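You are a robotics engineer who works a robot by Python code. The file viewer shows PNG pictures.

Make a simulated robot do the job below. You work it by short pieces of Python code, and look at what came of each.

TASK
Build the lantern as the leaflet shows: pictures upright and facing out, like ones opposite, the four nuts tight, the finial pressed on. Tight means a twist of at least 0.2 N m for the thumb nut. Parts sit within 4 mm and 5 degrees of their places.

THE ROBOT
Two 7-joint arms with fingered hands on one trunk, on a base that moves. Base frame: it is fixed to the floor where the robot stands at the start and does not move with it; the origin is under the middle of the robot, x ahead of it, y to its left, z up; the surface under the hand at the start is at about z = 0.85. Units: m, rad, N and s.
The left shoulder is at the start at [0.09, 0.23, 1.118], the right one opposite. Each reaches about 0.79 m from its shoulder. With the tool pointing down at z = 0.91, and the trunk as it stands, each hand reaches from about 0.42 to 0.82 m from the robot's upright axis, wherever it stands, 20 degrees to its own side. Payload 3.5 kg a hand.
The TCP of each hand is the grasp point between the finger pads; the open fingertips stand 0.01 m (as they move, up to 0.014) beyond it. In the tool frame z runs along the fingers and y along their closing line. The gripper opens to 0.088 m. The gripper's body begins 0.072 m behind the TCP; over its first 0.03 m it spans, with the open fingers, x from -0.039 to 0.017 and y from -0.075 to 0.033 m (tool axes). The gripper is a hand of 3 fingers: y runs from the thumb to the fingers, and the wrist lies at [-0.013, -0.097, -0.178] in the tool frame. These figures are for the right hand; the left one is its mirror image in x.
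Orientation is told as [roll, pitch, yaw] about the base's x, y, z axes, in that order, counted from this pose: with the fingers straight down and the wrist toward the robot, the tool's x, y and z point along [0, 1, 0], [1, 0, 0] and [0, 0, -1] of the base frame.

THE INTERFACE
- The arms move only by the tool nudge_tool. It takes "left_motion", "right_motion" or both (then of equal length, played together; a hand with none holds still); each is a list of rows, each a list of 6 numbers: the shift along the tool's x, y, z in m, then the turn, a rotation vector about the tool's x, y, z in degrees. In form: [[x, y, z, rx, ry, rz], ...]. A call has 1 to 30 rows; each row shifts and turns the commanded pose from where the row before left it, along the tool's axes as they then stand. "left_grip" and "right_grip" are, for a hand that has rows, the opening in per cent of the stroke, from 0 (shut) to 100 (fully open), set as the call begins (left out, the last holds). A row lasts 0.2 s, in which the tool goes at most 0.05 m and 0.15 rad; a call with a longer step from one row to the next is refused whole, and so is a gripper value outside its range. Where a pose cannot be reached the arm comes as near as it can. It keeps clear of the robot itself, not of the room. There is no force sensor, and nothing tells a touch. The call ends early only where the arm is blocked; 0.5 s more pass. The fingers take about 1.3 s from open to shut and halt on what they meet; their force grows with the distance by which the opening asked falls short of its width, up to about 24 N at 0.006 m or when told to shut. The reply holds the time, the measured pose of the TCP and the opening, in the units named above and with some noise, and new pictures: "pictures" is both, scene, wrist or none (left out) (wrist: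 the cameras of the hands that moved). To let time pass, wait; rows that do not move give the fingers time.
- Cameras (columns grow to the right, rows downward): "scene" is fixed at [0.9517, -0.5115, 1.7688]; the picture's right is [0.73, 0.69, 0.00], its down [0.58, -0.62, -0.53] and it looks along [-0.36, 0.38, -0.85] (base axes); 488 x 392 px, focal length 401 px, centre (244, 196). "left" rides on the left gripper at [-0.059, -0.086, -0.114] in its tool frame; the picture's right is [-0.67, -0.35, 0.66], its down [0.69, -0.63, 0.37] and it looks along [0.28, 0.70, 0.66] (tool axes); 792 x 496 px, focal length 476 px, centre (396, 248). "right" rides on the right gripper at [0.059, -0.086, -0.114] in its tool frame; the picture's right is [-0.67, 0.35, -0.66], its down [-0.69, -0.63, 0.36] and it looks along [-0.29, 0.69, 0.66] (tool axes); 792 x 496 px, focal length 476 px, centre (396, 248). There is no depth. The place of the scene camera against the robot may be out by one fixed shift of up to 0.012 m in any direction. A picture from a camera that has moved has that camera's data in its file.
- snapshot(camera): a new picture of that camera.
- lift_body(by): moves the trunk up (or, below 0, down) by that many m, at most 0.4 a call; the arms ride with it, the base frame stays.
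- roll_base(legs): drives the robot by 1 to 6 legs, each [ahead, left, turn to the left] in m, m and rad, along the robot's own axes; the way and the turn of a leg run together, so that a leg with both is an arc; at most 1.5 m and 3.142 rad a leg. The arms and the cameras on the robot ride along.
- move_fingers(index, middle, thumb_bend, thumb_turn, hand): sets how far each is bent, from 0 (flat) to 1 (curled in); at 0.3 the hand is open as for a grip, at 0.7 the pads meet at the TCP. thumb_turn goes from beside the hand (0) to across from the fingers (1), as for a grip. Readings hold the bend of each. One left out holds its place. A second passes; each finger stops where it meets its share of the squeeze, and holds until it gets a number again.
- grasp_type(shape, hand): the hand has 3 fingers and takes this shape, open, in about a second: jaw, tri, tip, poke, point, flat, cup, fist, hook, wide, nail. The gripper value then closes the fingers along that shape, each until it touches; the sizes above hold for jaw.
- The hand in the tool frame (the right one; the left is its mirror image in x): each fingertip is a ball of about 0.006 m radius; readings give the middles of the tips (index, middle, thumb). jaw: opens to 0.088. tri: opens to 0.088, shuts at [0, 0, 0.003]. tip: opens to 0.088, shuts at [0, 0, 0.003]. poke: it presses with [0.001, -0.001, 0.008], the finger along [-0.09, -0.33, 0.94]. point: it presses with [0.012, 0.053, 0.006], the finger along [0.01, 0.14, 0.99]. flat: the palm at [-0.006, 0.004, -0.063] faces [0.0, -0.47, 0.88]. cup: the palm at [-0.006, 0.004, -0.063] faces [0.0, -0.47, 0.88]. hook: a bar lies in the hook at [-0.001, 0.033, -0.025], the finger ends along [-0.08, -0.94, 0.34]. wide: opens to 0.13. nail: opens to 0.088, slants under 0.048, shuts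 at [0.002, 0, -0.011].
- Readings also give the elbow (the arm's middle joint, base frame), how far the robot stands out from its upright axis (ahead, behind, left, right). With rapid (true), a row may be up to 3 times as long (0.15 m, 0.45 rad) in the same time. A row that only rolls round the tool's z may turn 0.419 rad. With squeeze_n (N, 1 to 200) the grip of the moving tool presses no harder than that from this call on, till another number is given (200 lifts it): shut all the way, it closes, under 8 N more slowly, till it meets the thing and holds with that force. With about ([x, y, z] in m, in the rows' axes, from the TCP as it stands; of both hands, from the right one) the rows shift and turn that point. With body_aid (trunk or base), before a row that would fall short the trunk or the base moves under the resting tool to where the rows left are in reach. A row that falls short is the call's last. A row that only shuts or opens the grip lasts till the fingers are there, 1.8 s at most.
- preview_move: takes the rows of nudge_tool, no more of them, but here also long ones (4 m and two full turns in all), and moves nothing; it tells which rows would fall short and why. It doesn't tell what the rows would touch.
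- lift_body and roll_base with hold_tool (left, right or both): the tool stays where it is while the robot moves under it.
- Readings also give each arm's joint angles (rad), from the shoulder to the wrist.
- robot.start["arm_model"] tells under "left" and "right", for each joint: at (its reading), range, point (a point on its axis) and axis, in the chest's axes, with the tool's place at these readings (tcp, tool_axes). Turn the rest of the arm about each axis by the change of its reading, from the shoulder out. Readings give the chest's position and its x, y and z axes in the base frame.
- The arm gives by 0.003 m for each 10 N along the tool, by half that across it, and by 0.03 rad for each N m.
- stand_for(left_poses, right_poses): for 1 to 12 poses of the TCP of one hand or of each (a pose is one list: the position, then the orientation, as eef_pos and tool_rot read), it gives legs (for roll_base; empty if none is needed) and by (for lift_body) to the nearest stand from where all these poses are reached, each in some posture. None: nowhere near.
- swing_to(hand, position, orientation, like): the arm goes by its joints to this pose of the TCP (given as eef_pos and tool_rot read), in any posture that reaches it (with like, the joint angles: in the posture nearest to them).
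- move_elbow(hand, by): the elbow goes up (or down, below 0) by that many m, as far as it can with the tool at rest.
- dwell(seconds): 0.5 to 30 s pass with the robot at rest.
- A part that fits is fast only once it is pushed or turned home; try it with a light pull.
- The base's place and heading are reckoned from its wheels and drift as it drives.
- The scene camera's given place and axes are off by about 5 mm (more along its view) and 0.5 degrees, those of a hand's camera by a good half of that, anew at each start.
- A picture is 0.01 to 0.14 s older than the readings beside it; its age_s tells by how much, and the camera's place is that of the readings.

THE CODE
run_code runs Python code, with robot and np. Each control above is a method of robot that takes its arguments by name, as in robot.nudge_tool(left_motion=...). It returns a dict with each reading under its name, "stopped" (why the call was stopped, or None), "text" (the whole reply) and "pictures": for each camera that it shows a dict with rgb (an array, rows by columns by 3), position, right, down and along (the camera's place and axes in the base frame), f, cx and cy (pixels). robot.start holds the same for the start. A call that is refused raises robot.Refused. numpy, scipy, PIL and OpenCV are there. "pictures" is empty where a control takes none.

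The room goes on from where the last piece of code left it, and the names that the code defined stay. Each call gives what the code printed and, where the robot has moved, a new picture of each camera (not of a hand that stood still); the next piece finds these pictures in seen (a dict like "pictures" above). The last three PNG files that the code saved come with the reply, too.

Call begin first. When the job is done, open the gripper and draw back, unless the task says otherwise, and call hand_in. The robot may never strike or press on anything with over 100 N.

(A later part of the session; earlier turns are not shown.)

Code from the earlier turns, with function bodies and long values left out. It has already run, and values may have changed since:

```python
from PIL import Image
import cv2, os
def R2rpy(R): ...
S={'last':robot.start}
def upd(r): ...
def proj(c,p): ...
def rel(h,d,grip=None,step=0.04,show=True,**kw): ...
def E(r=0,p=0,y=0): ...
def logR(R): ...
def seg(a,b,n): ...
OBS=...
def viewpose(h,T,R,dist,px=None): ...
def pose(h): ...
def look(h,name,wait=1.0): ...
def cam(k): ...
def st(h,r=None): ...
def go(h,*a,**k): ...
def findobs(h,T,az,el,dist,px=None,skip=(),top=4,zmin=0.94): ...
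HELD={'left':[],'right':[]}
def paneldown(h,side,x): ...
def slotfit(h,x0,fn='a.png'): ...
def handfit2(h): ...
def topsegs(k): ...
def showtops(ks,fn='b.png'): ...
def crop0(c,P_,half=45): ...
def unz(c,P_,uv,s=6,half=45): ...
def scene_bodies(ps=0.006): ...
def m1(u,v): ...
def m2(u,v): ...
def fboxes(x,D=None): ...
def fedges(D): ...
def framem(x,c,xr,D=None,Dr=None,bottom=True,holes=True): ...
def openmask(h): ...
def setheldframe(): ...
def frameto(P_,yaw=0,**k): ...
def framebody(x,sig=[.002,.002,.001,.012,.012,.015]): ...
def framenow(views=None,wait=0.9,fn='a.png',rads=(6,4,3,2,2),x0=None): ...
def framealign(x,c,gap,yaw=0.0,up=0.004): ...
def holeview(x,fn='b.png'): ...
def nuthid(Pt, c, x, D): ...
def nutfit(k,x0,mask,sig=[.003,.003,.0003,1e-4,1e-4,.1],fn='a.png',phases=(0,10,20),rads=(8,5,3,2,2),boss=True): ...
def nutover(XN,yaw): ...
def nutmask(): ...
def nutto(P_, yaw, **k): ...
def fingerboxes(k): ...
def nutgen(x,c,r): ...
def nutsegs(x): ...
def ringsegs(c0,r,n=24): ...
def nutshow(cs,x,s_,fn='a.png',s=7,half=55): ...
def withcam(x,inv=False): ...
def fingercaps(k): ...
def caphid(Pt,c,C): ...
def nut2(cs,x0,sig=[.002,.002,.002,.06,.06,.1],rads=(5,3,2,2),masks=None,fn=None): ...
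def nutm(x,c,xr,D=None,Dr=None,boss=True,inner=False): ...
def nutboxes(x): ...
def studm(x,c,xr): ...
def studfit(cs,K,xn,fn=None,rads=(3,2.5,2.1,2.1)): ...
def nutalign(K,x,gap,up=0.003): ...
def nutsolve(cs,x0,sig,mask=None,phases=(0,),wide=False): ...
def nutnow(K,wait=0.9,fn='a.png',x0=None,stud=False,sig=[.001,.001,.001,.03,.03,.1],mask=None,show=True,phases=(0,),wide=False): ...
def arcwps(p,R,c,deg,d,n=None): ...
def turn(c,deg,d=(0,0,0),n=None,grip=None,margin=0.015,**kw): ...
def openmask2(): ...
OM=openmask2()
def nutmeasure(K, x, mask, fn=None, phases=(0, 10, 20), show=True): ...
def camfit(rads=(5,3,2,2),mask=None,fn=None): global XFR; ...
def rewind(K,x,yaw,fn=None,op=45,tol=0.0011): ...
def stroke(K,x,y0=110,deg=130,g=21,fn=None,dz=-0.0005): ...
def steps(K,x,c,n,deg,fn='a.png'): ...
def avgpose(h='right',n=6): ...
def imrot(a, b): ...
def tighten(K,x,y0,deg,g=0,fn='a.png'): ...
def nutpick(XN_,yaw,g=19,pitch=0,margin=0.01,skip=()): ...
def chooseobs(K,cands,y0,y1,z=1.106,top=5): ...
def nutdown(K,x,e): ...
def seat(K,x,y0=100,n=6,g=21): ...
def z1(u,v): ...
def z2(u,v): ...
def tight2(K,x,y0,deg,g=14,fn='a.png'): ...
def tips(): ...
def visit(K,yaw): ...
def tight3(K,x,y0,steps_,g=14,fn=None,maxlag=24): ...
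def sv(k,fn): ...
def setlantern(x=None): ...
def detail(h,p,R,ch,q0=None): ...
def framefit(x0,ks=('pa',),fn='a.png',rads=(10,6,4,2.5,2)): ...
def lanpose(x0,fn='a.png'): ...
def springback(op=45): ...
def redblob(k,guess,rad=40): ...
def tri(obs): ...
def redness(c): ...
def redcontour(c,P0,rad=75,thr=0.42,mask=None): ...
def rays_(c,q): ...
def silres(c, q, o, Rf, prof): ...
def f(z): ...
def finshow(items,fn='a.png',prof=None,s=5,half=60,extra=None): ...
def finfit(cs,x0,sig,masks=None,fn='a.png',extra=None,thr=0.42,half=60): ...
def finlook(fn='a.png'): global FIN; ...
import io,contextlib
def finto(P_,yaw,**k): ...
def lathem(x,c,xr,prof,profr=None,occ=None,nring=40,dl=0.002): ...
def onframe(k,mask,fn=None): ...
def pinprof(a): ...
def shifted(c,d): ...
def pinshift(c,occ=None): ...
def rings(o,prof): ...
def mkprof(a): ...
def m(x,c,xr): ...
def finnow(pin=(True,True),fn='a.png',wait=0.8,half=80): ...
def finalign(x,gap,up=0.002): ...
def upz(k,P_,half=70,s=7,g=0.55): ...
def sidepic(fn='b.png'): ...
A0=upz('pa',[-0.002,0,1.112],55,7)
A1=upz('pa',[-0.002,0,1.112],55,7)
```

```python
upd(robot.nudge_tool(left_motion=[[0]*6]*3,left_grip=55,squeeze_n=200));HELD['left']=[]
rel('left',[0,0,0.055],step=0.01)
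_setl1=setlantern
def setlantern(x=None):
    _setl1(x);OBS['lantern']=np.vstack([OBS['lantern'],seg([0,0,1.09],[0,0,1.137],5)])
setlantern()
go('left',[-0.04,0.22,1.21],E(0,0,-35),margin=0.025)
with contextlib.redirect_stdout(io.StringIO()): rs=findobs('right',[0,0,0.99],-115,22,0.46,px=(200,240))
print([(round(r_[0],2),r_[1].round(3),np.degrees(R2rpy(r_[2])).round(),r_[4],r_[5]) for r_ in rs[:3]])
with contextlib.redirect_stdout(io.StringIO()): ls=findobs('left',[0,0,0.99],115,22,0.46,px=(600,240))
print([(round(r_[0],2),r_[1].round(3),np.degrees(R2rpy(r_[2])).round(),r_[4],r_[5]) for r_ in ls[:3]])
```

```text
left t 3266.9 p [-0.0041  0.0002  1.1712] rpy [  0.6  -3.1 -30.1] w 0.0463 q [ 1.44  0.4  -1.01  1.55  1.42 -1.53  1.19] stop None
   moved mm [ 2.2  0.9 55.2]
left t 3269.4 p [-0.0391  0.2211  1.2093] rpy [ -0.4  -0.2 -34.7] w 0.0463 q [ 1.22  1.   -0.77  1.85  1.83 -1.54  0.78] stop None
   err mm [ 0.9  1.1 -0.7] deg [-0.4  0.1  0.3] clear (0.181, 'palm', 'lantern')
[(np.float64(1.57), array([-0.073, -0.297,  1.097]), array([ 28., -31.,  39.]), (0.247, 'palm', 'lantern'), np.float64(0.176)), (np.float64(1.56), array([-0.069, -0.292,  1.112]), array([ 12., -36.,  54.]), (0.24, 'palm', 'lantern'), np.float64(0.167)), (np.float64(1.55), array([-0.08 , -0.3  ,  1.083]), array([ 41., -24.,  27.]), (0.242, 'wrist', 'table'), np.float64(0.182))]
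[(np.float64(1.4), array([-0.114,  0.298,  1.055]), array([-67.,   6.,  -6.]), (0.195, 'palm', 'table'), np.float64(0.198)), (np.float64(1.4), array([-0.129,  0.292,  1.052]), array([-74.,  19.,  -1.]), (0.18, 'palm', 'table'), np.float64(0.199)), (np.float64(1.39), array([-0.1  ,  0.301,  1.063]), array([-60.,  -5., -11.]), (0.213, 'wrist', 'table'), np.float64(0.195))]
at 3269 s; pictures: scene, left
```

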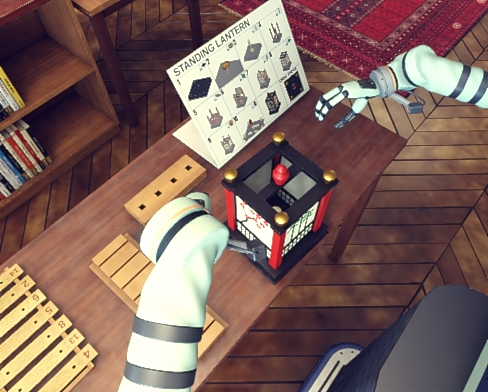

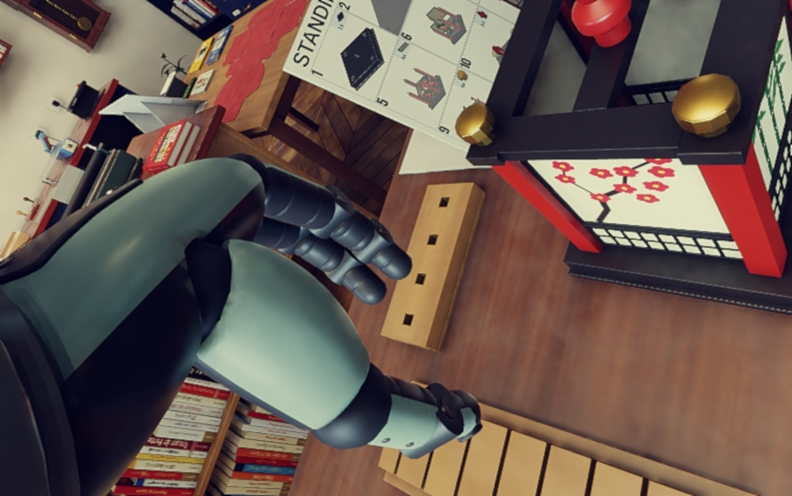

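```python
go('right',rs[1][1],rs[1][2],margin=0.04)
with contextlib.redirect_stdout(io.StringIO()): ls=findobs('left',[0,0,0.99],100,25,0.46,px=(600,240))
q0=pose('left')[1];ls=sorted(ls[:8],key=lambda r_:np.linalg.norm(logR(r_[2]@q0.T)));print(ls[0][1],np.degrees(R2rpy(ls[0][2])))
go('left',ls[0][1],ls[0][2],margin=0.04)
look('right','pa',0.6);look('left','pb',0)
Image.fromarray(np.hstack([upz('pa',[0,0,0.995],200,2,0.65),upz('pb',[0,0,0.995],200,2,0.65)])).save('a.png')
```

```text
right t 3271.1 p [-0.0723 -0.2922  1.1115] rpy [ 12.2 -36.1  53.3] w 0.0395 q [-0.08  1.1   0.22  1.7   2.63 -1.26 -0.7 ] stop None
   err mm [-3.  -0.2 -0.2] deg [ 0.3 -0.1 -0.4] clear (0.156, 'palm', 'lantern')
[0.0046 0.3053 1.1029] [-36.591  -23.5003 -44.7599]
left t 3273.5 p [0.0039 0.3044 1.1038] rpy [-36.3 -23.5 -45. ] w 0.0463 q [ 0.88  0.74 -0.42  0.95  2.59 -1.67 -0.27] stop None
   err mm [-0.7 -0.8  0.9] deg [ 0.2 -0.2 -0.1] clear (0.246, 'palm', 'lantern')
at 3274 s; pictures: scene, right, left, a.png
```

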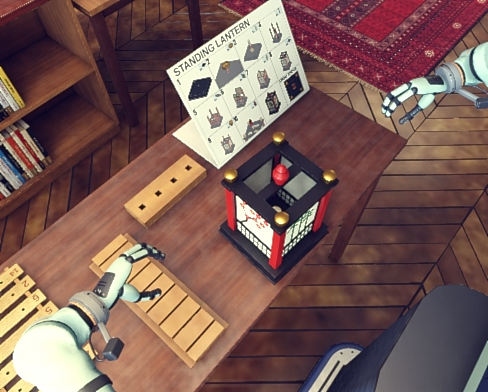

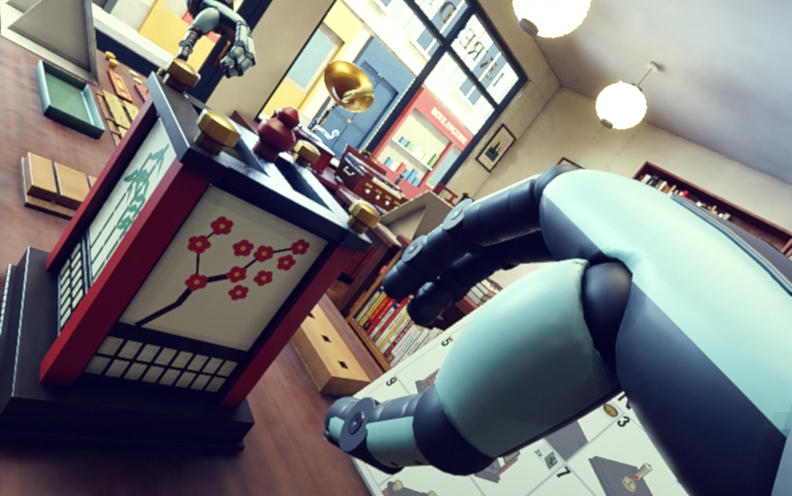

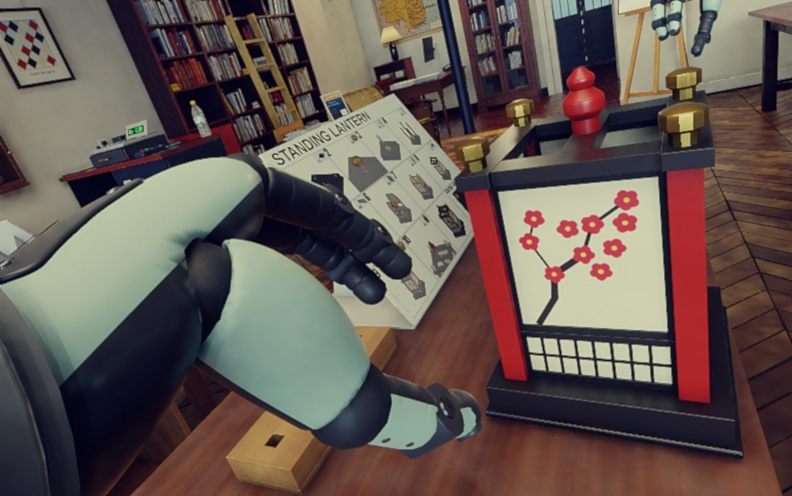

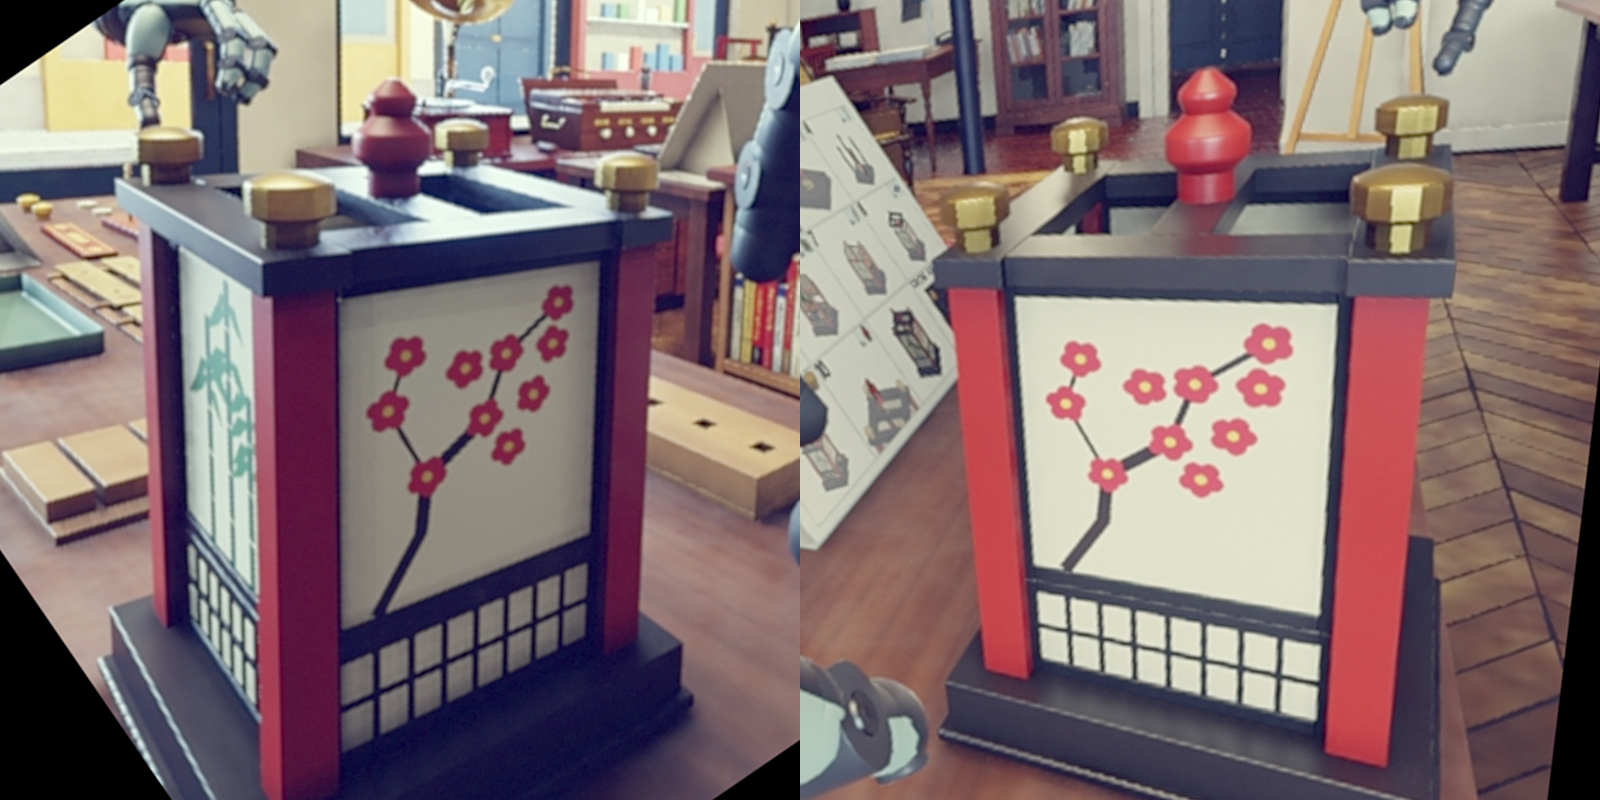

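```python
go('left',[0.0,0.24,1.24],E(0,0,-35),margin=0.04,show=False)
R=E(0,0,-35);p=viewpose('left',[0,0,0.96],R,0.42,(620,330));print(p)
go('left',[max(p[0],-0.05),p[1],max(p[2],1.2)],R,margin=0.03);look('left','pb',0.6)
cb,xb,nb=onframe('pb',OM[:,::-1].copy());print(xb,nb)
c=cam('pb');im=(255*(np.asarray(c['rgb'])/255.)**0.6).astype(np.uint8);im=cv2.resize(im,None,fx=2,fy=2,interpolation=cv2.INTER_CUBIC)
for Pe in rings(np.zeros(3),[(0.0274,0.8968),(0.0115,0.96)])+[np.array([[a*0.095,b*0.095,0.8849] for a,b in ((1,1),(1,-1),(-1,-1),(-1,1))])]:
    cv2.polylines(im,[np.round(((proj(c,Pe)+0.5)*2-0.5)*16).astype(np.int32)],True,(0,255,0),1,cv2.LINE_AA,4)
Image.fromarray(im[:,700:]).save('a.png')
```

```text
[-0.0447  0.0628  1.2341]
left t 3279.4 p [-0.0459  0.0587  1.2356] rpy [ -0.3   0.  -34.9] w 0.0463 q [ 1.54  0.66 -1.    1.74  1.74 -1.57  1.14] stop None
   err mm [-1.2 -4.1  1.5] deg [-0.2  0.2  0.1] clear (0.166, 'palm', 'lantern')
[-0.0036  0.0014  1.0882 -0.0026 -0.0011  0.001 ] (142, 0.4)
at 3280 s; pictures: scene, left, a.png
```

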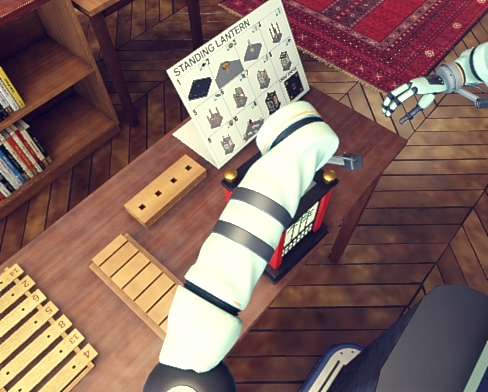

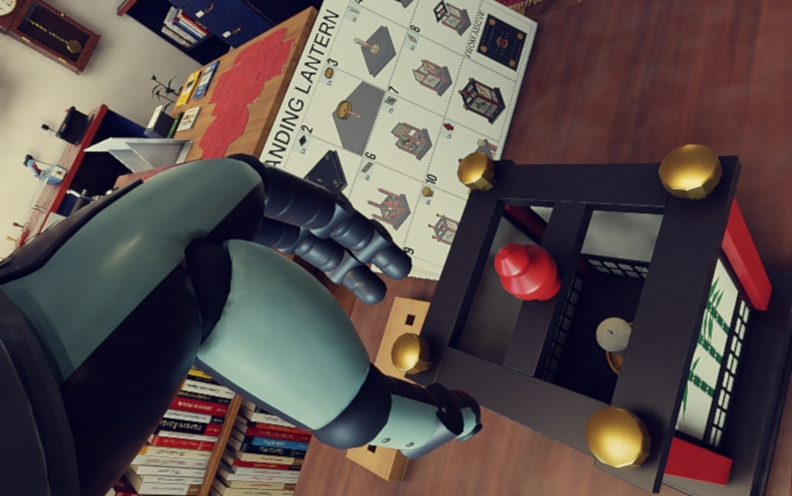

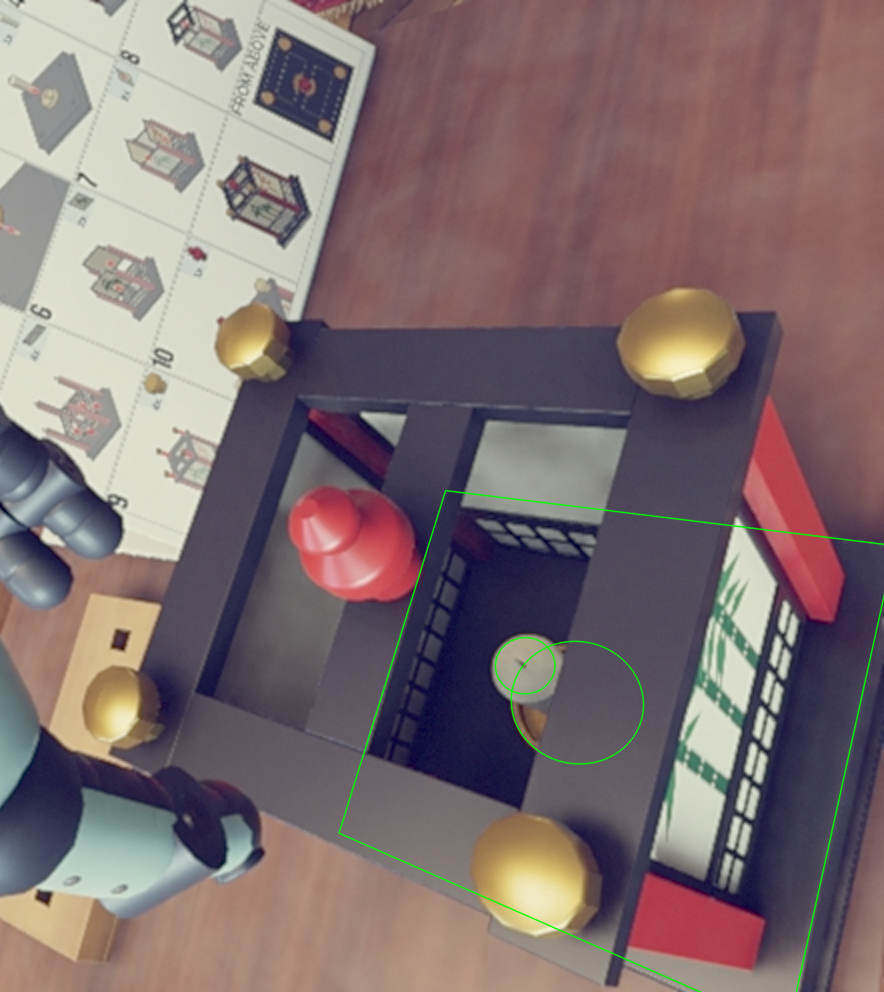

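```python
go('left',[-0.10,0.25,1.26],E(0,0,-10),margin=0.04,show=False)
go('left',[-0.17,0.36,1.26],E(0,0,7),margin=0.04)
go('right',[-0.10,-0.32,1.2],E(0,-10,30),margin=0.04,show=False)
go('right',[-0.12,-0.32,1.26],E(0,0,7),margin=0.04)
r=upd(robot.nudge_tool(left_motion=[[0]*6]*3,right_motion=[[0]*6]*3,left_grip=100,right_grip=100));upd(robot.dwell(seconds=2));st('left');st('right')
im=np.asarray(robot.snapshot(camera='scene')['pictures']['scene']['rgb'],np.uint8);im0=np.asarray(robot.start['pictures']['scene']['rgb'],np.uint8)
Image.fromarray(cv2.resize(np.hstack([im0,im]),None,fx=1.7,fy=1.7,interpolation=cv2.INTER_CUBIC)).save('a.png')
```

```text
left t 3283.8 p [-0.1738  0.3606  1.2616] rpy [ 0.2 -0.1  7.1] w 0.0463 q [ 1.32  1.74 -0.85  2.34  1.96 -1.57  1.49] stop None
   err mm [-3.8  0.6  1.6] deg [ 0.2 -0.   0.1] clear (0.278, 'palm', 'lantern')
right t 3287.1 p [-0.1209 -0.3197  1.2613] rpy [-0.1 -0.5  7.2] w 0.0395 q [-0.73  1.7   1.13  2.15  2.03 -1.47  0.99] stop None
   err mm [-0.9  0.3  1.3] deg [-0.1 -0.5  0.2] clear (0.287, 'palm', 'lantern')
left t 3294.7 p [-0.174   0.3605  1.2604] rpy [ 0.2 -0.1  7.1] w 0.0824 q [ 1.32  1.74 -0.85  2.34  1.96 -1.57  1.49] stop None
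right t 3294.7 p [-0.1207 -0.3198  1.2615] rpy [-0.1 -0.5  7.4] w 0.0826 q [-0.73  1.7   1.13  2.15  2.03 -1.47  0.99] stop None
at 3295 s; pictures: scene, right, left, a.png
```

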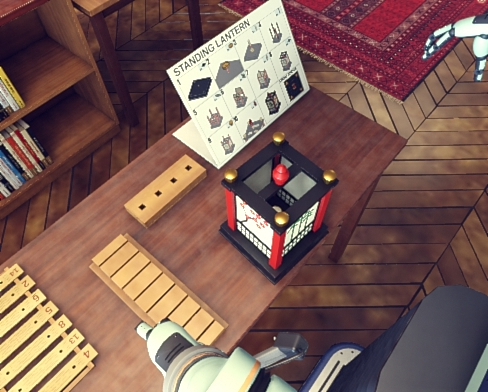

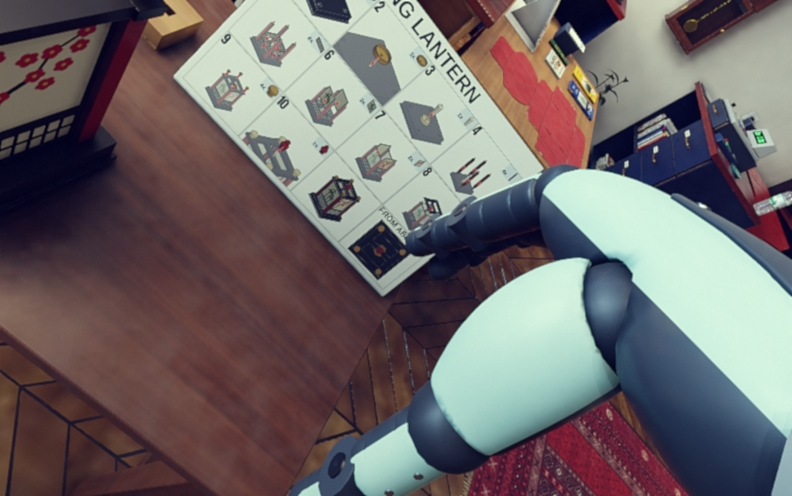

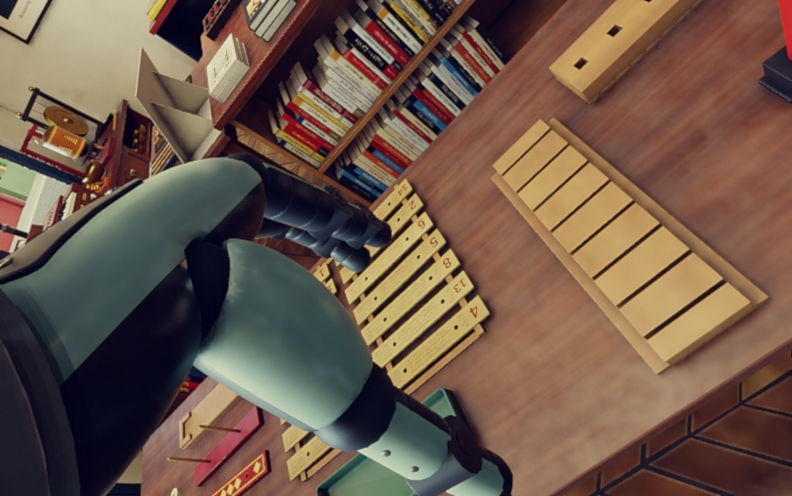

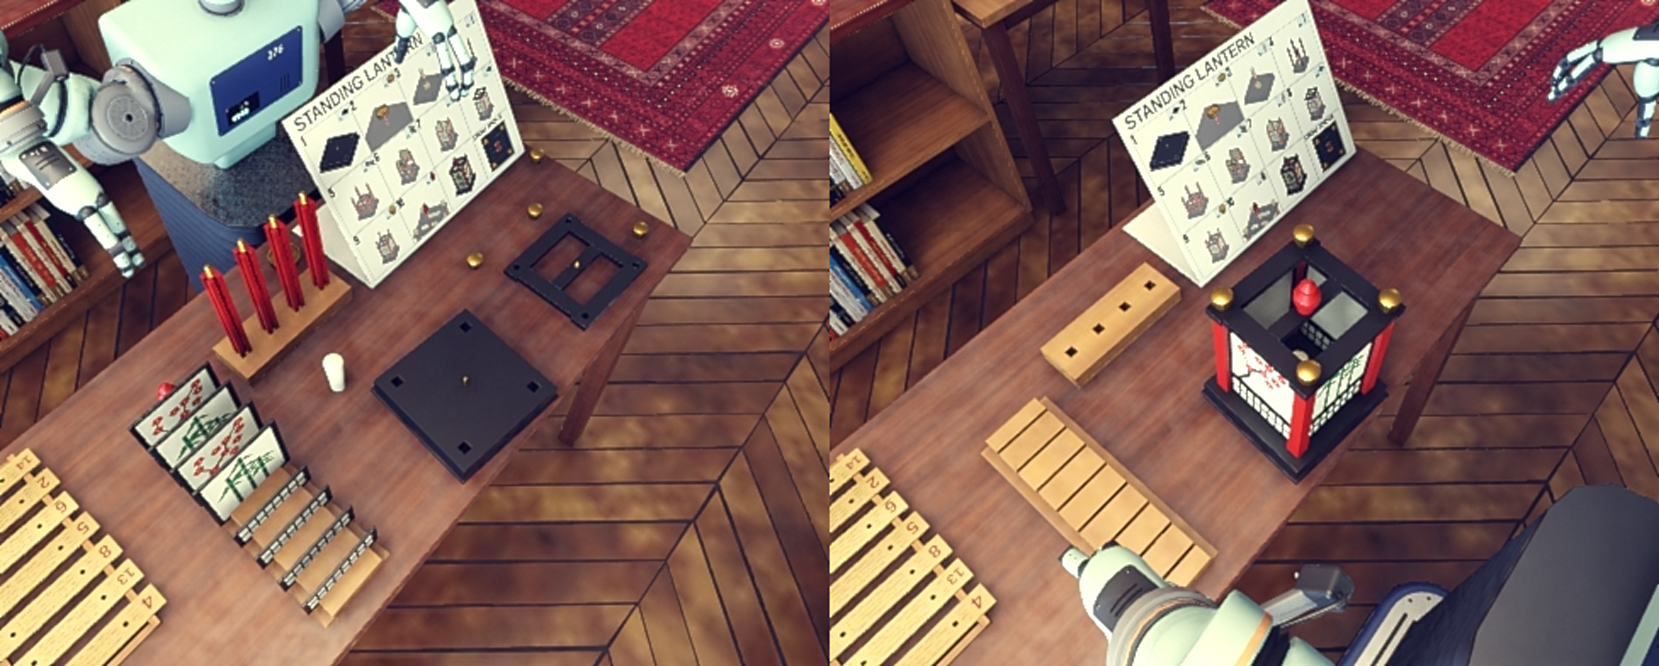

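Request:
hand_in()

```text
Handed in.
```

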